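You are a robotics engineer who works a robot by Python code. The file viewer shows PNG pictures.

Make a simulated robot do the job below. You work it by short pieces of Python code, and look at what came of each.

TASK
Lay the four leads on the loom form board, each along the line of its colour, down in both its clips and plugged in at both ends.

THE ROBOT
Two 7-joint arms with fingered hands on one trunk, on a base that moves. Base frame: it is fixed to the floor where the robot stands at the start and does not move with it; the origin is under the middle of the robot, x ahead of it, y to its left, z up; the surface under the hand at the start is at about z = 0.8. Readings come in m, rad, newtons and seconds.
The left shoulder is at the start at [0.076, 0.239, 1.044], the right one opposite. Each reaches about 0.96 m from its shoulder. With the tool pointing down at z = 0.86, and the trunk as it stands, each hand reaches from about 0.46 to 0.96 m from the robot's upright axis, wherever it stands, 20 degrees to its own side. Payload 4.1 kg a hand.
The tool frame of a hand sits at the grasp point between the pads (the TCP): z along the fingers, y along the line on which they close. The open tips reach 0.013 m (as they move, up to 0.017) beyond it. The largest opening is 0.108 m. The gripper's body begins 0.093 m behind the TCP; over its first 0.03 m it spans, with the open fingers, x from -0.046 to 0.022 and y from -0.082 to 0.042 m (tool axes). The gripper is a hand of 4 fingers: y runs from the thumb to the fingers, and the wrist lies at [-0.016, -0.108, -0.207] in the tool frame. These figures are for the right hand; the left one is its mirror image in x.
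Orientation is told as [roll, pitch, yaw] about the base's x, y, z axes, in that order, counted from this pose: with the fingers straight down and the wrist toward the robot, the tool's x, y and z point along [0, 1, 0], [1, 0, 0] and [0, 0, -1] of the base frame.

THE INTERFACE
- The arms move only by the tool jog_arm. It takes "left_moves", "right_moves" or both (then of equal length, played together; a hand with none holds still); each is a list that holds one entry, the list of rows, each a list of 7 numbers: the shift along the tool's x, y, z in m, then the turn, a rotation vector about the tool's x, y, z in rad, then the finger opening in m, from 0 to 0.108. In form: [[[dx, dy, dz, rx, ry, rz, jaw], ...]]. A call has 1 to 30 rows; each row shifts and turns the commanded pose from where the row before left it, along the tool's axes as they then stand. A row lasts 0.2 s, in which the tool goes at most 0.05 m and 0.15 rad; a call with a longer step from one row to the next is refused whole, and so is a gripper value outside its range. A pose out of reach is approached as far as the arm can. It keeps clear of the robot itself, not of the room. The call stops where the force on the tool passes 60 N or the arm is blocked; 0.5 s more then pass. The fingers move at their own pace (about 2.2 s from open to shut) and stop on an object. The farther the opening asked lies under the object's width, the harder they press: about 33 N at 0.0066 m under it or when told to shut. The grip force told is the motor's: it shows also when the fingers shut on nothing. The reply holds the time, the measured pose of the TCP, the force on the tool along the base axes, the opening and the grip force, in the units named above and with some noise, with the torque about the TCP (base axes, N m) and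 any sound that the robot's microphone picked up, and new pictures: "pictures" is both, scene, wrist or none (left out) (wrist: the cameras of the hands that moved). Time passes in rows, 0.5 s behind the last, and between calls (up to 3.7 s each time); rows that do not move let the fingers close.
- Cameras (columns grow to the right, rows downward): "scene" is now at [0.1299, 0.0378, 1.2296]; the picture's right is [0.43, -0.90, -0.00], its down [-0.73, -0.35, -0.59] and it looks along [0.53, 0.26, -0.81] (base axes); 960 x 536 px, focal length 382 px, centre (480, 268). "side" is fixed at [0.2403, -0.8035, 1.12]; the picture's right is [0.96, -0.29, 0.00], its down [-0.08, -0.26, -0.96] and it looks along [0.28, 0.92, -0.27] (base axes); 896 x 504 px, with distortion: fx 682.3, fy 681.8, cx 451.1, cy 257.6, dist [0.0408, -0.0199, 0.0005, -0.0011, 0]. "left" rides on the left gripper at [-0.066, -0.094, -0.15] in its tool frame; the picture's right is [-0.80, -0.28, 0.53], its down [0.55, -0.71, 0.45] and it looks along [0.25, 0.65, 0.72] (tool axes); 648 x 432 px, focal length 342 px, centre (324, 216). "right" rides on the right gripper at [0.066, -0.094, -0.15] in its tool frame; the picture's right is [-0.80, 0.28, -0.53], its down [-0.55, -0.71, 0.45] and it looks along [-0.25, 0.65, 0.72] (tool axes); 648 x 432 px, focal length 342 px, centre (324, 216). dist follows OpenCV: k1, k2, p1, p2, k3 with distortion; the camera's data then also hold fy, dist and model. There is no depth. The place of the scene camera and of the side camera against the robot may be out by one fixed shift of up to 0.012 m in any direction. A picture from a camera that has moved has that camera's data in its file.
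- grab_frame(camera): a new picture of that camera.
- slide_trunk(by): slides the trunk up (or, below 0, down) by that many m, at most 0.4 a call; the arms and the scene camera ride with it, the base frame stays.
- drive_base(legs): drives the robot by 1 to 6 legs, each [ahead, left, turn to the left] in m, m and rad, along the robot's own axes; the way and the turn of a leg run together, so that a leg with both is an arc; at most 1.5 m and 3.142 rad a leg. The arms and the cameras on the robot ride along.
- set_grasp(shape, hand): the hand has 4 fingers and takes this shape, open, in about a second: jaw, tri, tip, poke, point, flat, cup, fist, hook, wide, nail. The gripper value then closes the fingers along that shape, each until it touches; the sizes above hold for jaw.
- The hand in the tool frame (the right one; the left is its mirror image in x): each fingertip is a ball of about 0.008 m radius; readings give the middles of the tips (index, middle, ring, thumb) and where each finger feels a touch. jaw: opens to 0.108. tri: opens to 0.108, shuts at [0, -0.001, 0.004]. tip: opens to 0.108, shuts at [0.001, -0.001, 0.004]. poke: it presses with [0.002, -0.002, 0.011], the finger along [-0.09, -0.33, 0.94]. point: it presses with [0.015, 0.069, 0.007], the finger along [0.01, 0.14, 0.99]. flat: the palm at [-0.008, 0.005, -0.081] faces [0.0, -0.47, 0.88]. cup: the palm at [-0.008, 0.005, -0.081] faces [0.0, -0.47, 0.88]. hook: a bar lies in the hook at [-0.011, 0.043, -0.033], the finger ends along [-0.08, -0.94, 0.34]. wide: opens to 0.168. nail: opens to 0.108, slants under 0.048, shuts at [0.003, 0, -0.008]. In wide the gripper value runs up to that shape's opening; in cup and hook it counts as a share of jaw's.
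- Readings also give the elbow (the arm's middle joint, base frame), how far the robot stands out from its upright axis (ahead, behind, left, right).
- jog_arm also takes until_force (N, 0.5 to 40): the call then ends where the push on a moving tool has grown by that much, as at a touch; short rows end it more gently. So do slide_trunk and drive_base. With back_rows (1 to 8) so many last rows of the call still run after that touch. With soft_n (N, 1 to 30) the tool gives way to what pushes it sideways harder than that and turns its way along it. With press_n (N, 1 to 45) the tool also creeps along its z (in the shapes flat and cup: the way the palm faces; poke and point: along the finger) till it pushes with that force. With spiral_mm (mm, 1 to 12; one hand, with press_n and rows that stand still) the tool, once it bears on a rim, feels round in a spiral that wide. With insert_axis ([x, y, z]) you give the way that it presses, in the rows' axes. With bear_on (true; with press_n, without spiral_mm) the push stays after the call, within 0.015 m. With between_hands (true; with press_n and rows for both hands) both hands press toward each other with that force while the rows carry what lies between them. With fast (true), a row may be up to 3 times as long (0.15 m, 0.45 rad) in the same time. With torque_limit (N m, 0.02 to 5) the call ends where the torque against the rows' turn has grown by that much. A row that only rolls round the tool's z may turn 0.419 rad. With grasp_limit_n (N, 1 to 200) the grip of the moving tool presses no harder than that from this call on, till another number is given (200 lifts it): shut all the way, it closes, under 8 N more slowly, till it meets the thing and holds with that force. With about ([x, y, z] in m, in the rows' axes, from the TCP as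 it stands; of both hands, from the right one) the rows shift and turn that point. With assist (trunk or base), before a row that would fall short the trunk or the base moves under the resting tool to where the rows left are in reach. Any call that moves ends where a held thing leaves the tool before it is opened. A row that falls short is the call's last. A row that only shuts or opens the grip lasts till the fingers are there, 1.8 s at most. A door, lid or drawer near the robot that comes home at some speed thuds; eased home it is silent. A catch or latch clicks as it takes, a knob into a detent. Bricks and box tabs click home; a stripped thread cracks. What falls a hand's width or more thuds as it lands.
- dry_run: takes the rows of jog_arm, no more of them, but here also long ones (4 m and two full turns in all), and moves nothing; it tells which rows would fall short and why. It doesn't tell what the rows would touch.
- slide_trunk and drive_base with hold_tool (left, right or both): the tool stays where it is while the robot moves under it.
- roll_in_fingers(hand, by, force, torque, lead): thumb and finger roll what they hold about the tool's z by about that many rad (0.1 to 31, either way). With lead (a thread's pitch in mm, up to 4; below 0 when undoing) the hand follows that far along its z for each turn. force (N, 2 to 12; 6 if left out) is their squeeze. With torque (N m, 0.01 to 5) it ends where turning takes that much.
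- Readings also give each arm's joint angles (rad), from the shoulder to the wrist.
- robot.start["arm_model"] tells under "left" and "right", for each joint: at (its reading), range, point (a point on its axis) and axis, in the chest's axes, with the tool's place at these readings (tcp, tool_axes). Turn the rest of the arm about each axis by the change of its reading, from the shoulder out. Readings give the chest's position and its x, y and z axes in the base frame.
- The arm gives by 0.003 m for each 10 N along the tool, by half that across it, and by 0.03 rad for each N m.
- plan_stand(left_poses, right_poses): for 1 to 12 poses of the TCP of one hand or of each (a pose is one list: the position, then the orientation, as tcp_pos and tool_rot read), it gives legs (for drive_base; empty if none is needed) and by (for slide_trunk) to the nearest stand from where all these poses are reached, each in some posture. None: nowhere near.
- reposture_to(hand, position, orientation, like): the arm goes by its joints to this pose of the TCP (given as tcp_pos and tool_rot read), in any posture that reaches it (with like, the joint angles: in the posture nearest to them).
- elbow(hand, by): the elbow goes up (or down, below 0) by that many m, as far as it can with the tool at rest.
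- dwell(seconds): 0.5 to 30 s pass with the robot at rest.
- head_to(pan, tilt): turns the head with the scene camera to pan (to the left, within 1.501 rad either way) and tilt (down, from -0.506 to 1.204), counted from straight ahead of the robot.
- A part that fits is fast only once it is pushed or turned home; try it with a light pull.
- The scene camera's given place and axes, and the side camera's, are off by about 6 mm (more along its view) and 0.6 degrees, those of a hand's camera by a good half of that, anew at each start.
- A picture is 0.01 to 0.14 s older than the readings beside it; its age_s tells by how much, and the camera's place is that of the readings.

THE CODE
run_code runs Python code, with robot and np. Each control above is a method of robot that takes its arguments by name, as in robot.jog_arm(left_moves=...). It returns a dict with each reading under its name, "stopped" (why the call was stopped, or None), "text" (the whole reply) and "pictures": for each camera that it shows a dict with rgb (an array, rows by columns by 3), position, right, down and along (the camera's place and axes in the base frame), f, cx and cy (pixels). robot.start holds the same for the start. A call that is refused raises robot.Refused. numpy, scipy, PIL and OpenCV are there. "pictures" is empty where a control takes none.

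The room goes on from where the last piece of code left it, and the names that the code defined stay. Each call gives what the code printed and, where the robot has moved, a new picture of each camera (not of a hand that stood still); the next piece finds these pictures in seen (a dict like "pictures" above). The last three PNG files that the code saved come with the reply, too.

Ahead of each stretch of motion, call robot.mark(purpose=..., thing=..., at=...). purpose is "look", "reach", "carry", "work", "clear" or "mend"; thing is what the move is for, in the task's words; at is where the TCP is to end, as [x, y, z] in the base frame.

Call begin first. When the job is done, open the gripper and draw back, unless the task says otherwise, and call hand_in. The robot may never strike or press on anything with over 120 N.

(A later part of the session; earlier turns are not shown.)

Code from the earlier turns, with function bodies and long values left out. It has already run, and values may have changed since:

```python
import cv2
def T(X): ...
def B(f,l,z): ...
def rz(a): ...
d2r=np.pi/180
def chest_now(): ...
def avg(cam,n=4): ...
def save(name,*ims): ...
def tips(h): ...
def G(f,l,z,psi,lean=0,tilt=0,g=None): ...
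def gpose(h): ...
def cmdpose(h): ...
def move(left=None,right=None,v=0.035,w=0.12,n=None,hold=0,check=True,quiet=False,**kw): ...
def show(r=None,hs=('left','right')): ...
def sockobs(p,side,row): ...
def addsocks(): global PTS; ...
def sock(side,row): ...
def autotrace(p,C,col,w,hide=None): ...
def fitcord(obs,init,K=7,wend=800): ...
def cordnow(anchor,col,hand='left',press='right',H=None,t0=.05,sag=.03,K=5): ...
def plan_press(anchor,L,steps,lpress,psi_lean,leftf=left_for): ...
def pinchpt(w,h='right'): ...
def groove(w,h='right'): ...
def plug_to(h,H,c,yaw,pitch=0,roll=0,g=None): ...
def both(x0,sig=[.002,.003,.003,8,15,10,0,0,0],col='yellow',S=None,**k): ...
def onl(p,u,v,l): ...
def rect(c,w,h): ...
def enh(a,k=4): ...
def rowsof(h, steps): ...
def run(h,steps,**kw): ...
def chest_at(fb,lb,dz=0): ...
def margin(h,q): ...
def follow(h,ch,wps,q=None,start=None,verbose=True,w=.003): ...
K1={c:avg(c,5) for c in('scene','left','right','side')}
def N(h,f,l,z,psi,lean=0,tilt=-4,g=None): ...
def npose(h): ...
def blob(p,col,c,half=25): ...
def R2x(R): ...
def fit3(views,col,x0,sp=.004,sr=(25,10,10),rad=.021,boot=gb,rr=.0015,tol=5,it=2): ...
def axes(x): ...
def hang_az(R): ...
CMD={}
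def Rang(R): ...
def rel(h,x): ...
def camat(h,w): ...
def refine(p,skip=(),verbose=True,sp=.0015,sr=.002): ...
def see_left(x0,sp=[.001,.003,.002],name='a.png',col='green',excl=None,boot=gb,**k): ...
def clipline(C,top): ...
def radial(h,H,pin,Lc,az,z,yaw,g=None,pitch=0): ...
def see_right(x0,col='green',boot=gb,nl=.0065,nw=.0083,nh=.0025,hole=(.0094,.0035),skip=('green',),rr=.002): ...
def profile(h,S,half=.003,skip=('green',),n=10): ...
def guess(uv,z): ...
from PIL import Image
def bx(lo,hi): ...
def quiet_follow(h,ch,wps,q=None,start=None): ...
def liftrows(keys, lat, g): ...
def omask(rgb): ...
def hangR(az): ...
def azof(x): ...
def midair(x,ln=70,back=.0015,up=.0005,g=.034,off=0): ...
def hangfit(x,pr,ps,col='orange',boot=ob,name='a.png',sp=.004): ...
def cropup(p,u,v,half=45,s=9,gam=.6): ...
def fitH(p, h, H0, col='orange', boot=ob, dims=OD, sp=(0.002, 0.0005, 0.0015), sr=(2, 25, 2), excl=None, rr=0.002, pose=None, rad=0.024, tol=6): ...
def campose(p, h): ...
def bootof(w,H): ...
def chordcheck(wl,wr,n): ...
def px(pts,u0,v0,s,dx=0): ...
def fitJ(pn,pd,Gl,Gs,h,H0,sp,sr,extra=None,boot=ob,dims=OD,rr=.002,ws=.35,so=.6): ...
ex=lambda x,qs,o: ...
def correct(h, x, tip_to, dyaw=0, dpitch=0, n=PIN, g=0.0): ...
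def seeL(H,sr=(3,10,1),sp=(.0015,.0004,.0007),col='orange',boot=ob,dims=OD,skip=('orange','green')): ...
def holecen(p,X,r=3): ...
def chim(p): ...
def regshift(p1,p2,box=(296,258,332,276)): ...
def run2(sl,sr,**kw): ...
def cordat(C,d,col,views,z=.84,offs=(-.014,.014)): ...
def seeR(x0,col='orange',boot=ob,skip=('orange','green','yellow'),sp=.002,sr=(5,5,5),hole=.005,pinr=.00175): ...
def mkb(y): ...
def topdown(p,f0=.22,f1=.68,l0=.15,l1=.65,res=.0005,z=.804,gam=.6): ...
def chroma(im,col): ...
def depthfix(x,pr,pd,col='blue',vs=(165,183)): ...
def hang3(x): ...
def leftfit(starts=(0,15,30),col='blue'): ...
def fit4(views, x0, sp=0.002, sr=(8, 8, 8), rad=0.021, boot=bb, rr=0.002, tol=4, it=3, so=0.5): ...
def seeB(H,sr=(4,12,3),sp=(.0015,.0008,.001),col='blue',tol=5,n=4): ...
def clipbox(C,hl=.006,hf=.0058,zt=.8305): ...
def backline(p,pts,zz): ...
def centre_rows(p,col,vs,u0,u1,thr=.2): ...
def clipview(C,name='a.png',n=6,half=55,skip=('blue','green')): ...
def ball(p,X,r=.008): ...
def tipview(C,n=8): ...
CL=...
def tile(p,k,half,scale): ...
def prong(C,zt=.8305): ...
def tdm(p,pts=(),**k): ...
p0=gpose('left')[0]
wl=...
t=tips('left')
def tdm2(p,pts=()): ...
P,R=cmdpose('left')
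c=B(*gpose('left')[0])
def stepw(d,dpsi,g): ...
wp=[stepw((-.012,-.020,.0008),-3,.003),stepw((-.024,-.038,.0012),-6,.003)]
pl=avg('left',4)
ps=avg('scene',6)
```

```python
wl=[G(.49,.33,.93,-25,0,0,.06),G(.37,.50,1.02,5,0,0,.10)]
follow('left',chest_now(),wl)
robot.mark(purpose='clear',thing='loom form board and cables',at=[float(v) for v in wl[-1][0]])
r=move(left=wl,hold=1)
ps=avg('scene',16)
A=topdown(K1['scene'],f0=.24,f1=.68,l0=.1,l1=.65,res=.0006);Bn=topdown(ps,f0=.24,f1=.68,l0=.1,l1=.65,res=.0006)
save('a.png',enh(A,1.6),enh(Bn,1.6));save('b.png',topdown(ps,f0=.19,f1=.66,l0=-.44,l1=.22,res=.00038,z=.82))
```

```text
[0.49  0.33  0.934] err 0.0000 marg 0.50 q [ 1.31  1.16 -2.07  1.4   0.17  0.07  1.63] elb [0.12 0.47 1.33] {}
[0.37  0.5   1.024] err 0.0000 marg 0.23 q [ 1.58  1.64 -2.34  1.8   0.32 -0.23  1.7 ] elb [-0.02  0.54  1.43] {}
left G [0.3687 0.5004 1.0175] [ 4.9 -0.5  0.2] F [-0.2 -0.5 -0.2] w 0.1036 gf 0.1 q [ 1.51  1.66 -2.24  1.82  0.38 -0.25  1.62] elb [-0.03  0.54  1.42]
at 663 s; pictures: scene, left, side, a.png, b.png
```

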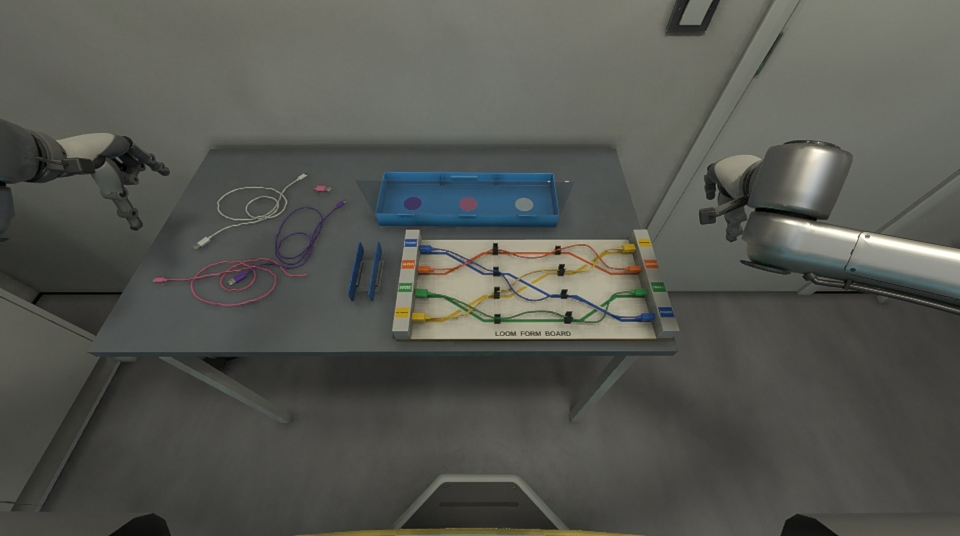

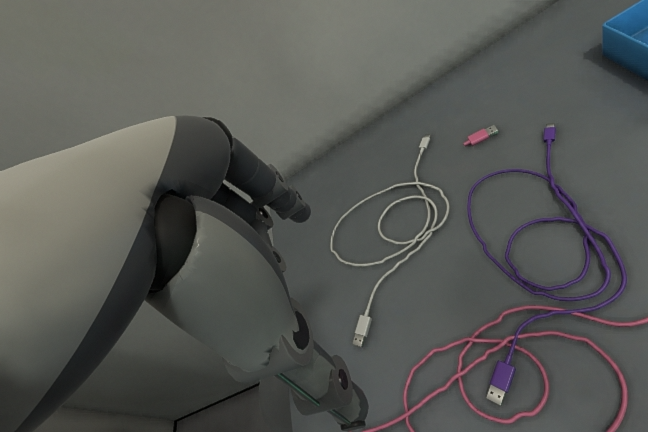

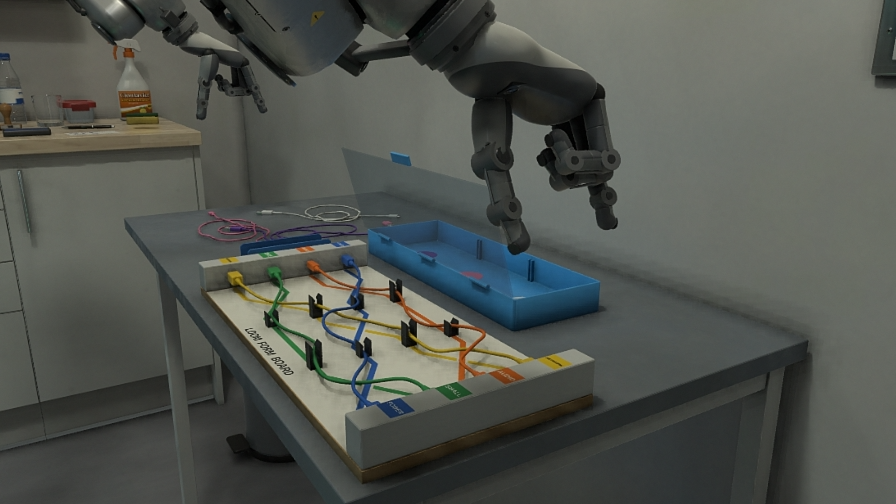

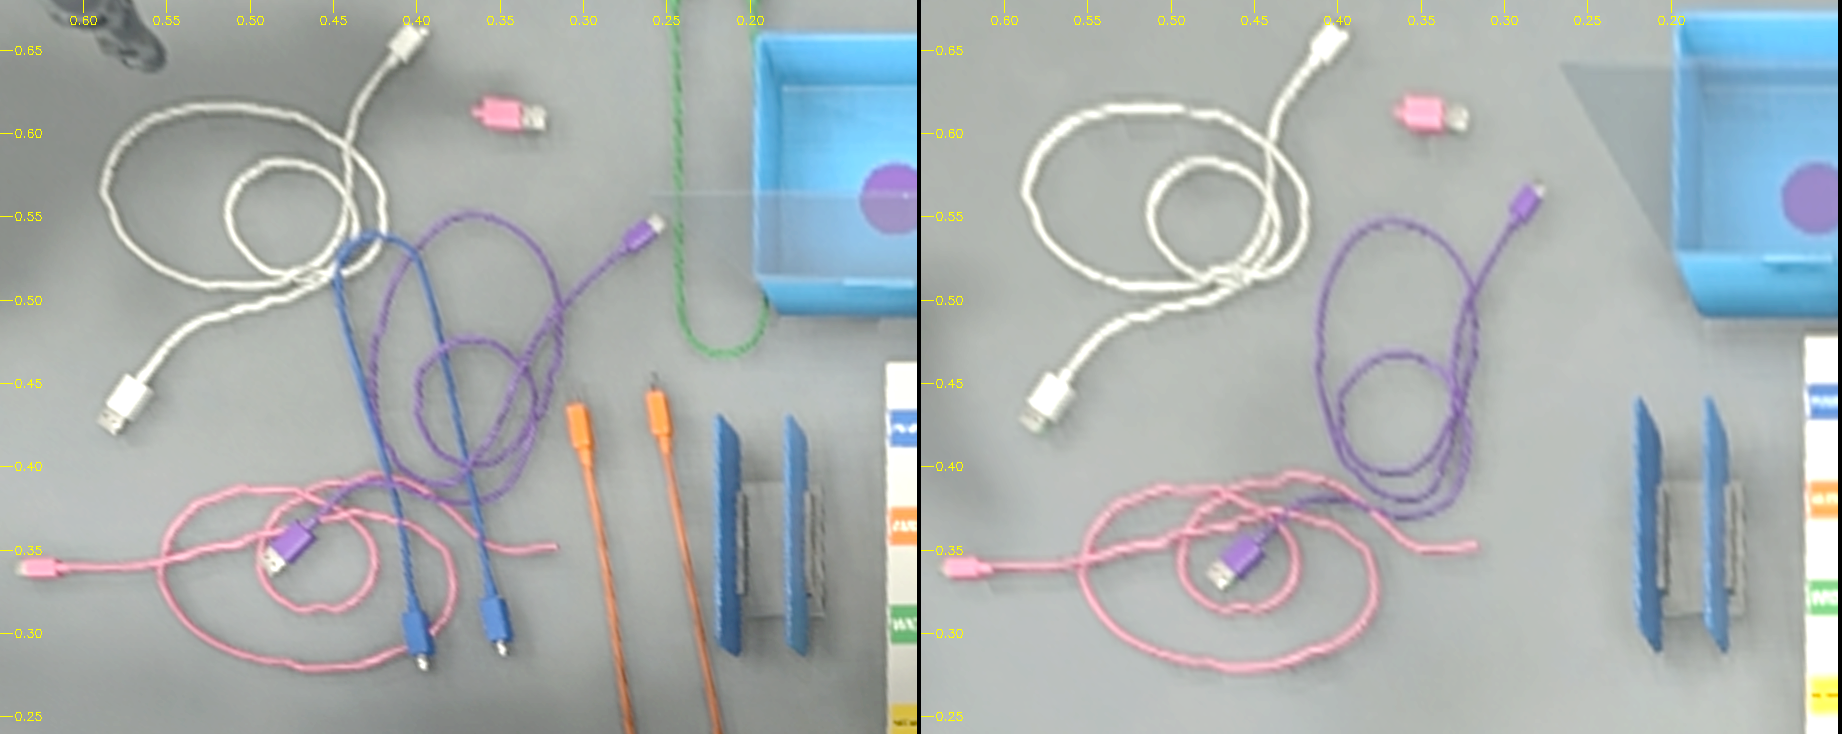

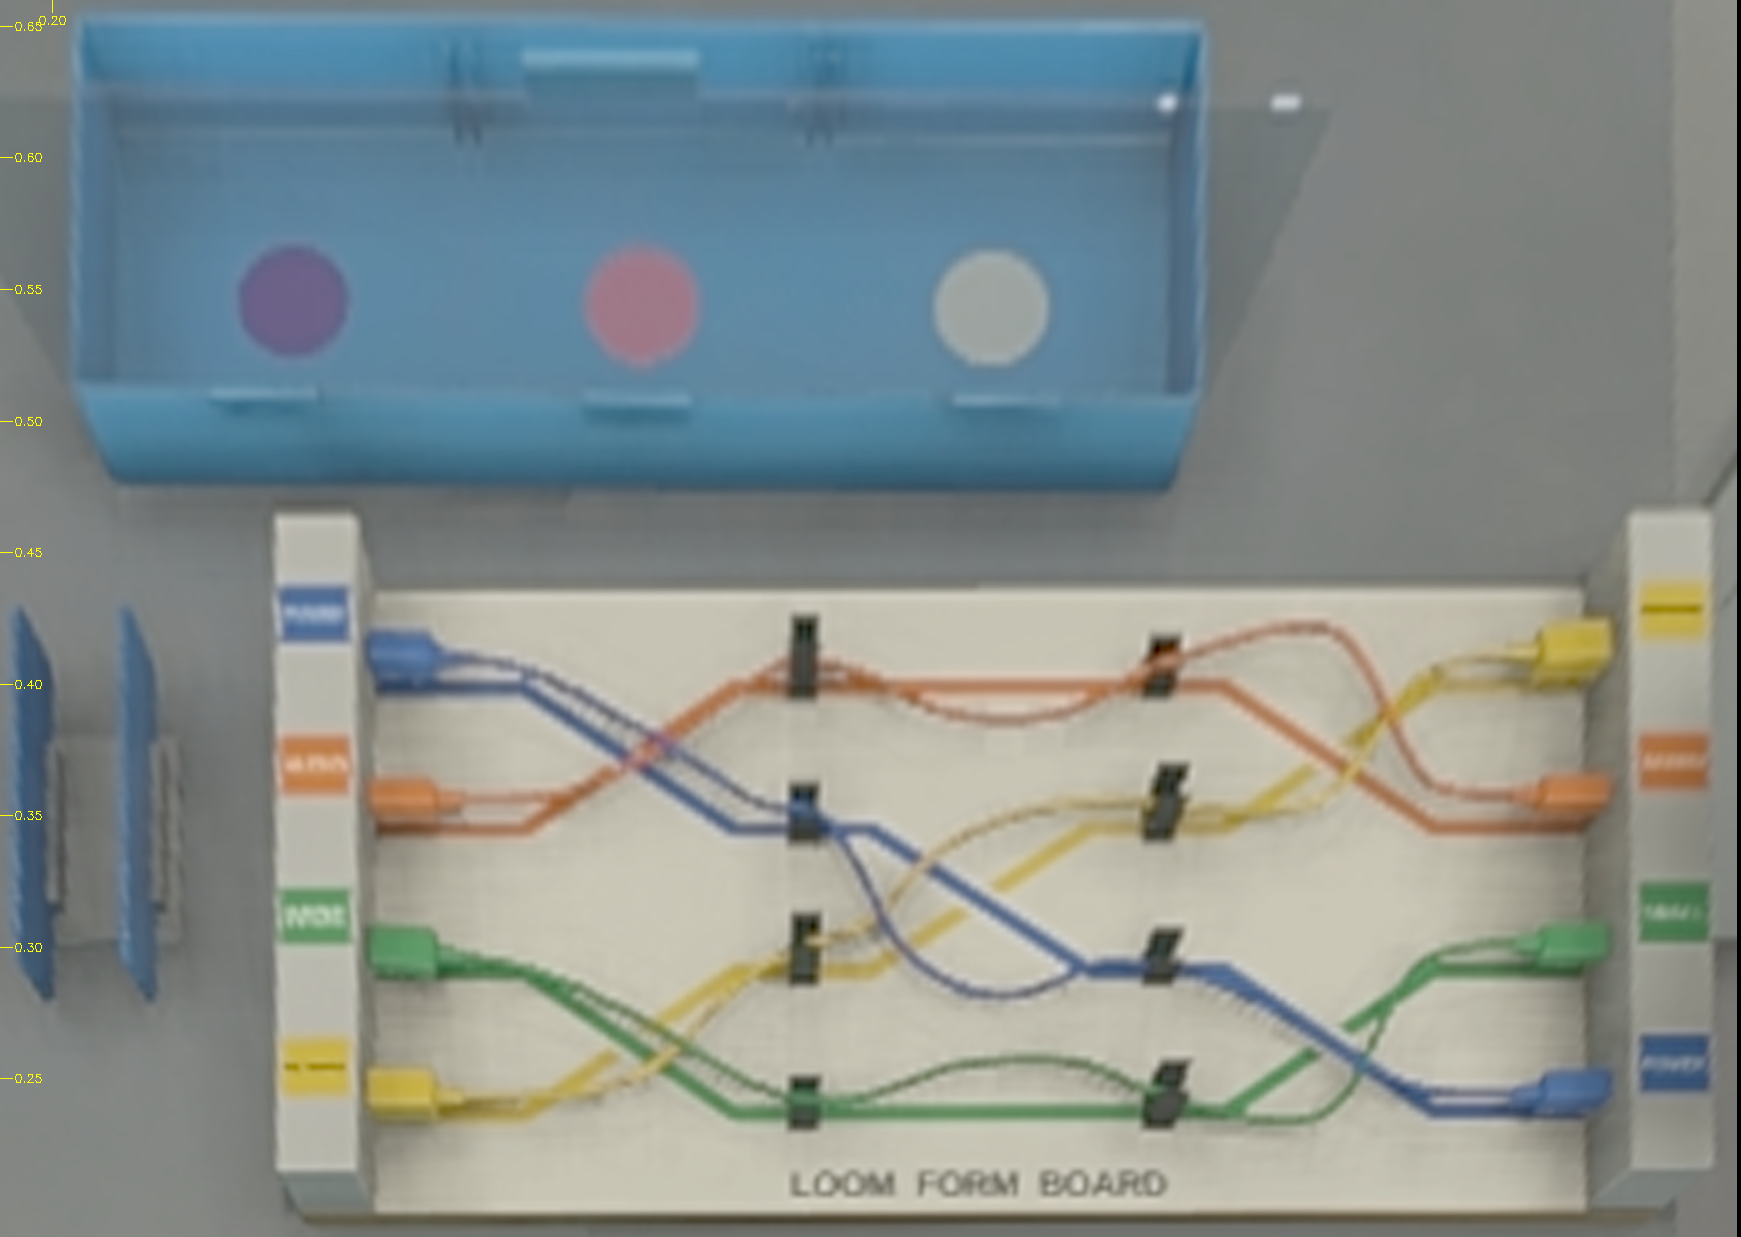

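```python
pd2=avg('side',24)
cr=lambda p:cv2.resize((255*(p['rgb'][130:490,170:650]/255.)**.6).astype(np.uint8),None,fx=2,fy=2,interpolation=cv2.INTER_CUBIC)
save('a.png',cr(K1['side']),cr(pd2))
ims=[tile(pd2,k,20,12) for k in CL]
Image.fromarray(np.vstack([np.hstack(ims[:4]),np.hstack(ims[4:])])).save('b.png')
show()
```

```text
left G [0.3687 0.5004 1.0175] [ 4.9 -0.5  0.2] F [-0.2 -0.5 -0.2] w 0.1036 gf 0.1 q [ 1.51  1.66 -2.24  1.82  0.38 -0.25  1.62] elb [-0.03  0.54  1.42]
right G [ 0.352  -0.4626  0.9929] [ -0.5 -20.3   0.3] F [0.3 0.1 0.6] w 0.0775 gf 0.0 q [ 0.56  1.33 -1.    2.18  0.33 -1.25  1.12] elb [-0.02 -0.64  1.24]
at 663 s; pictures: a.png, b.png
```

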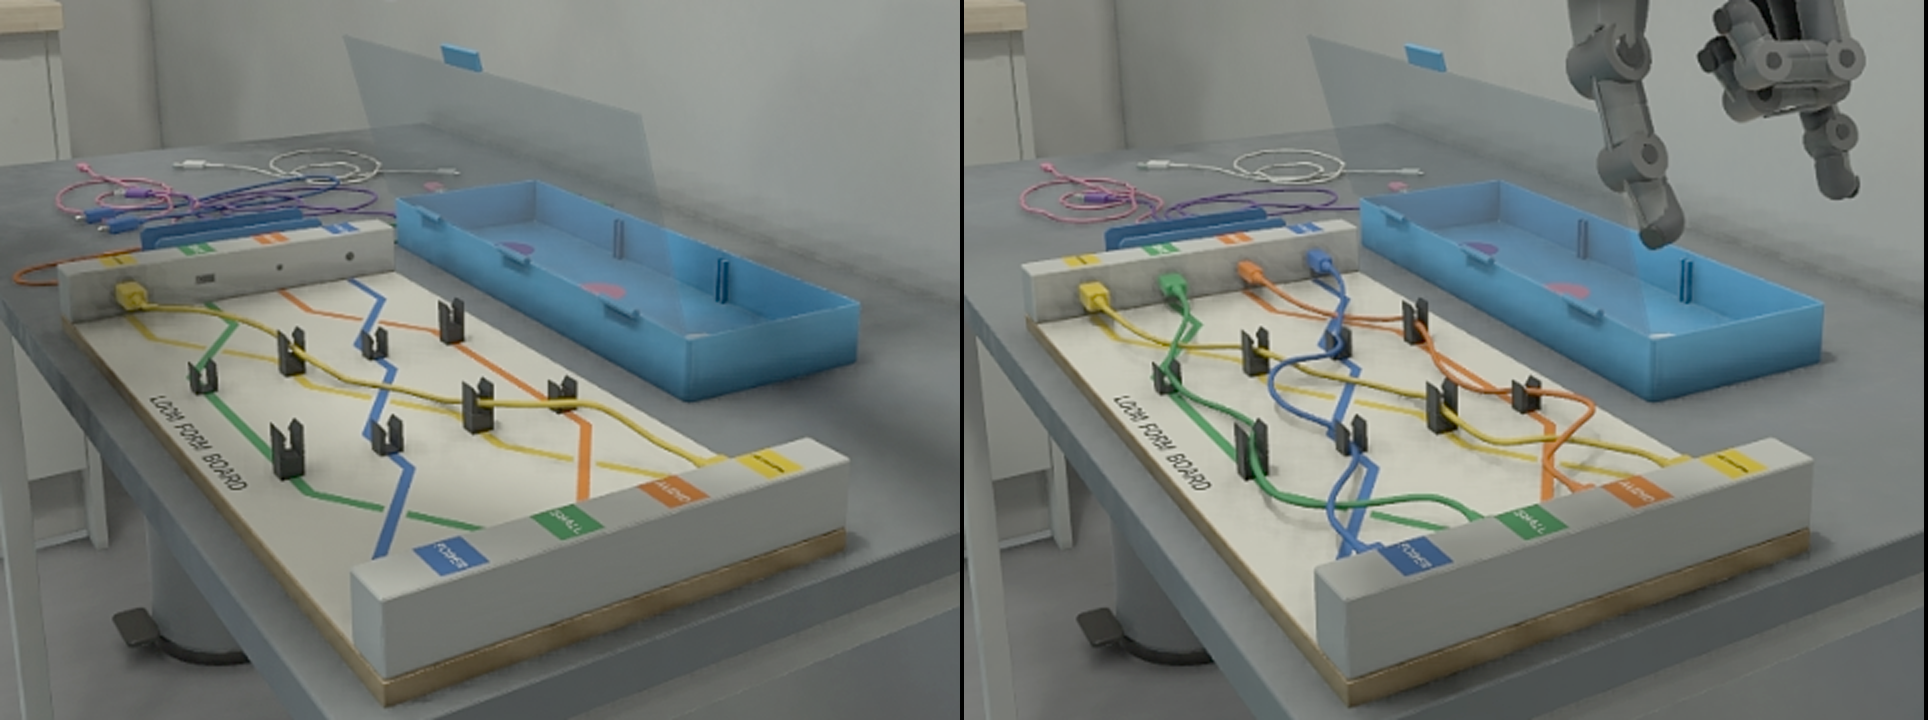

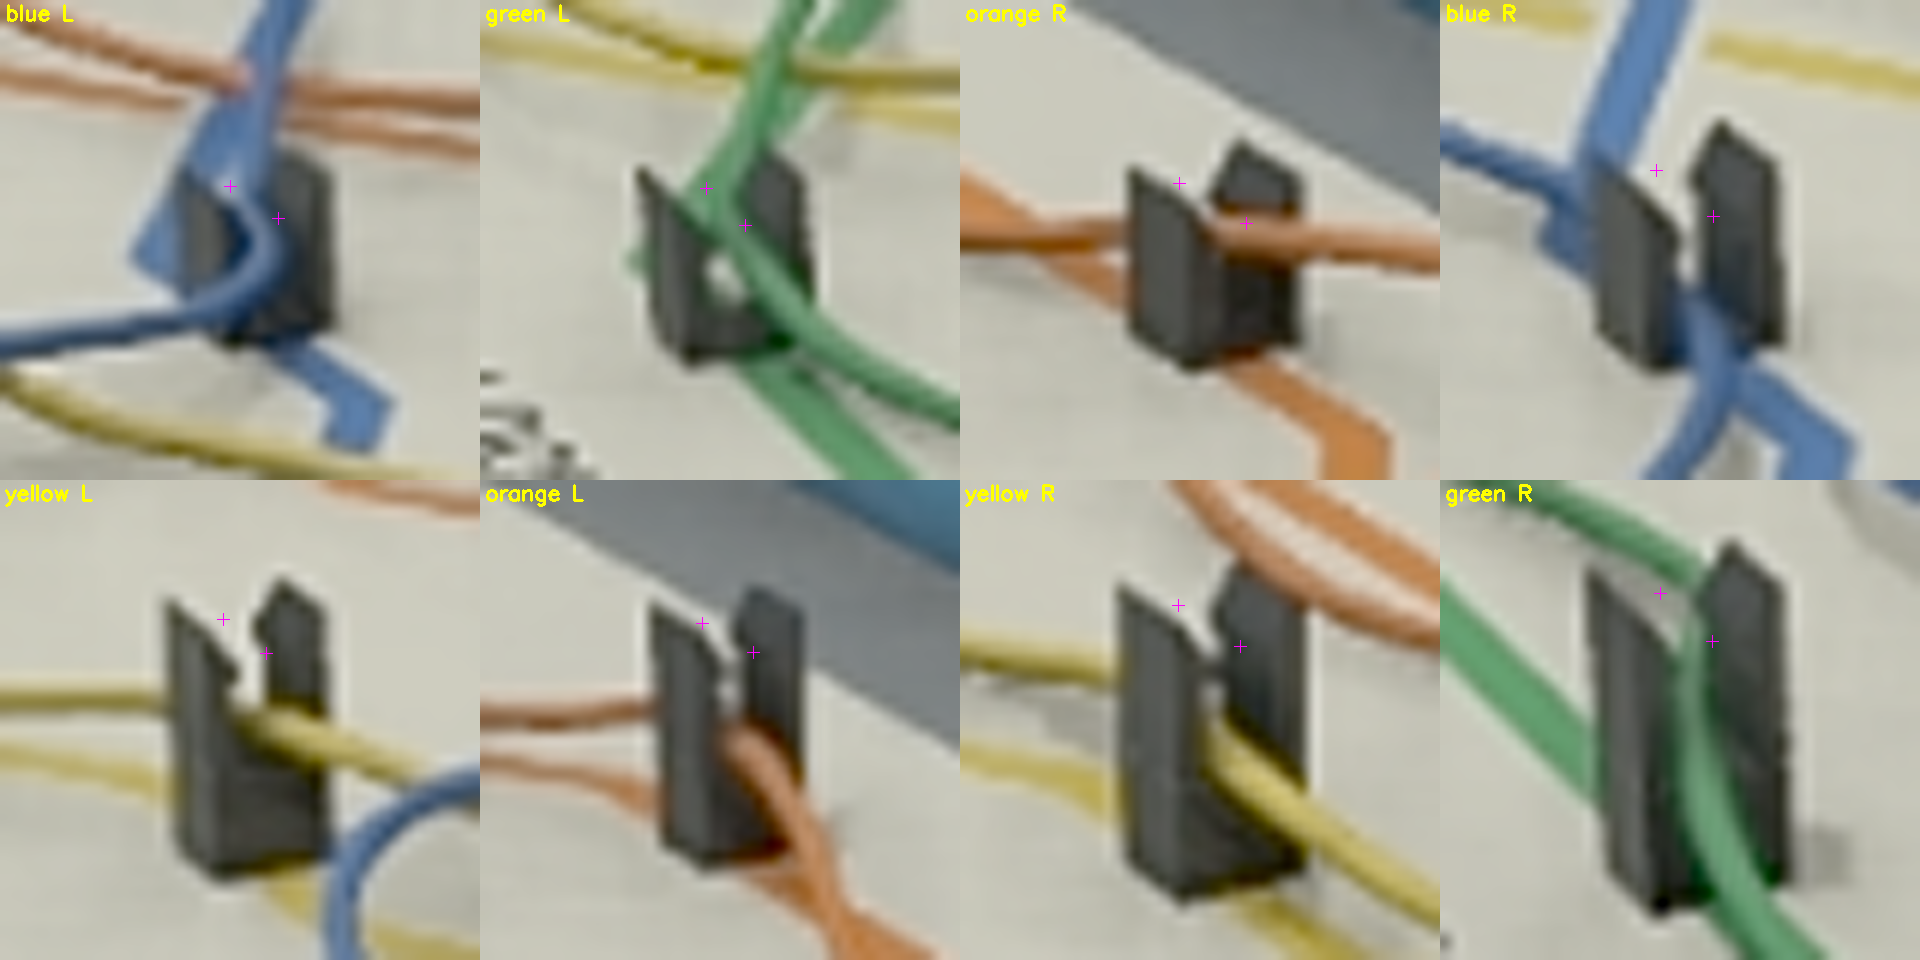

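Request:
hand_in()

```text
Handed in.
```

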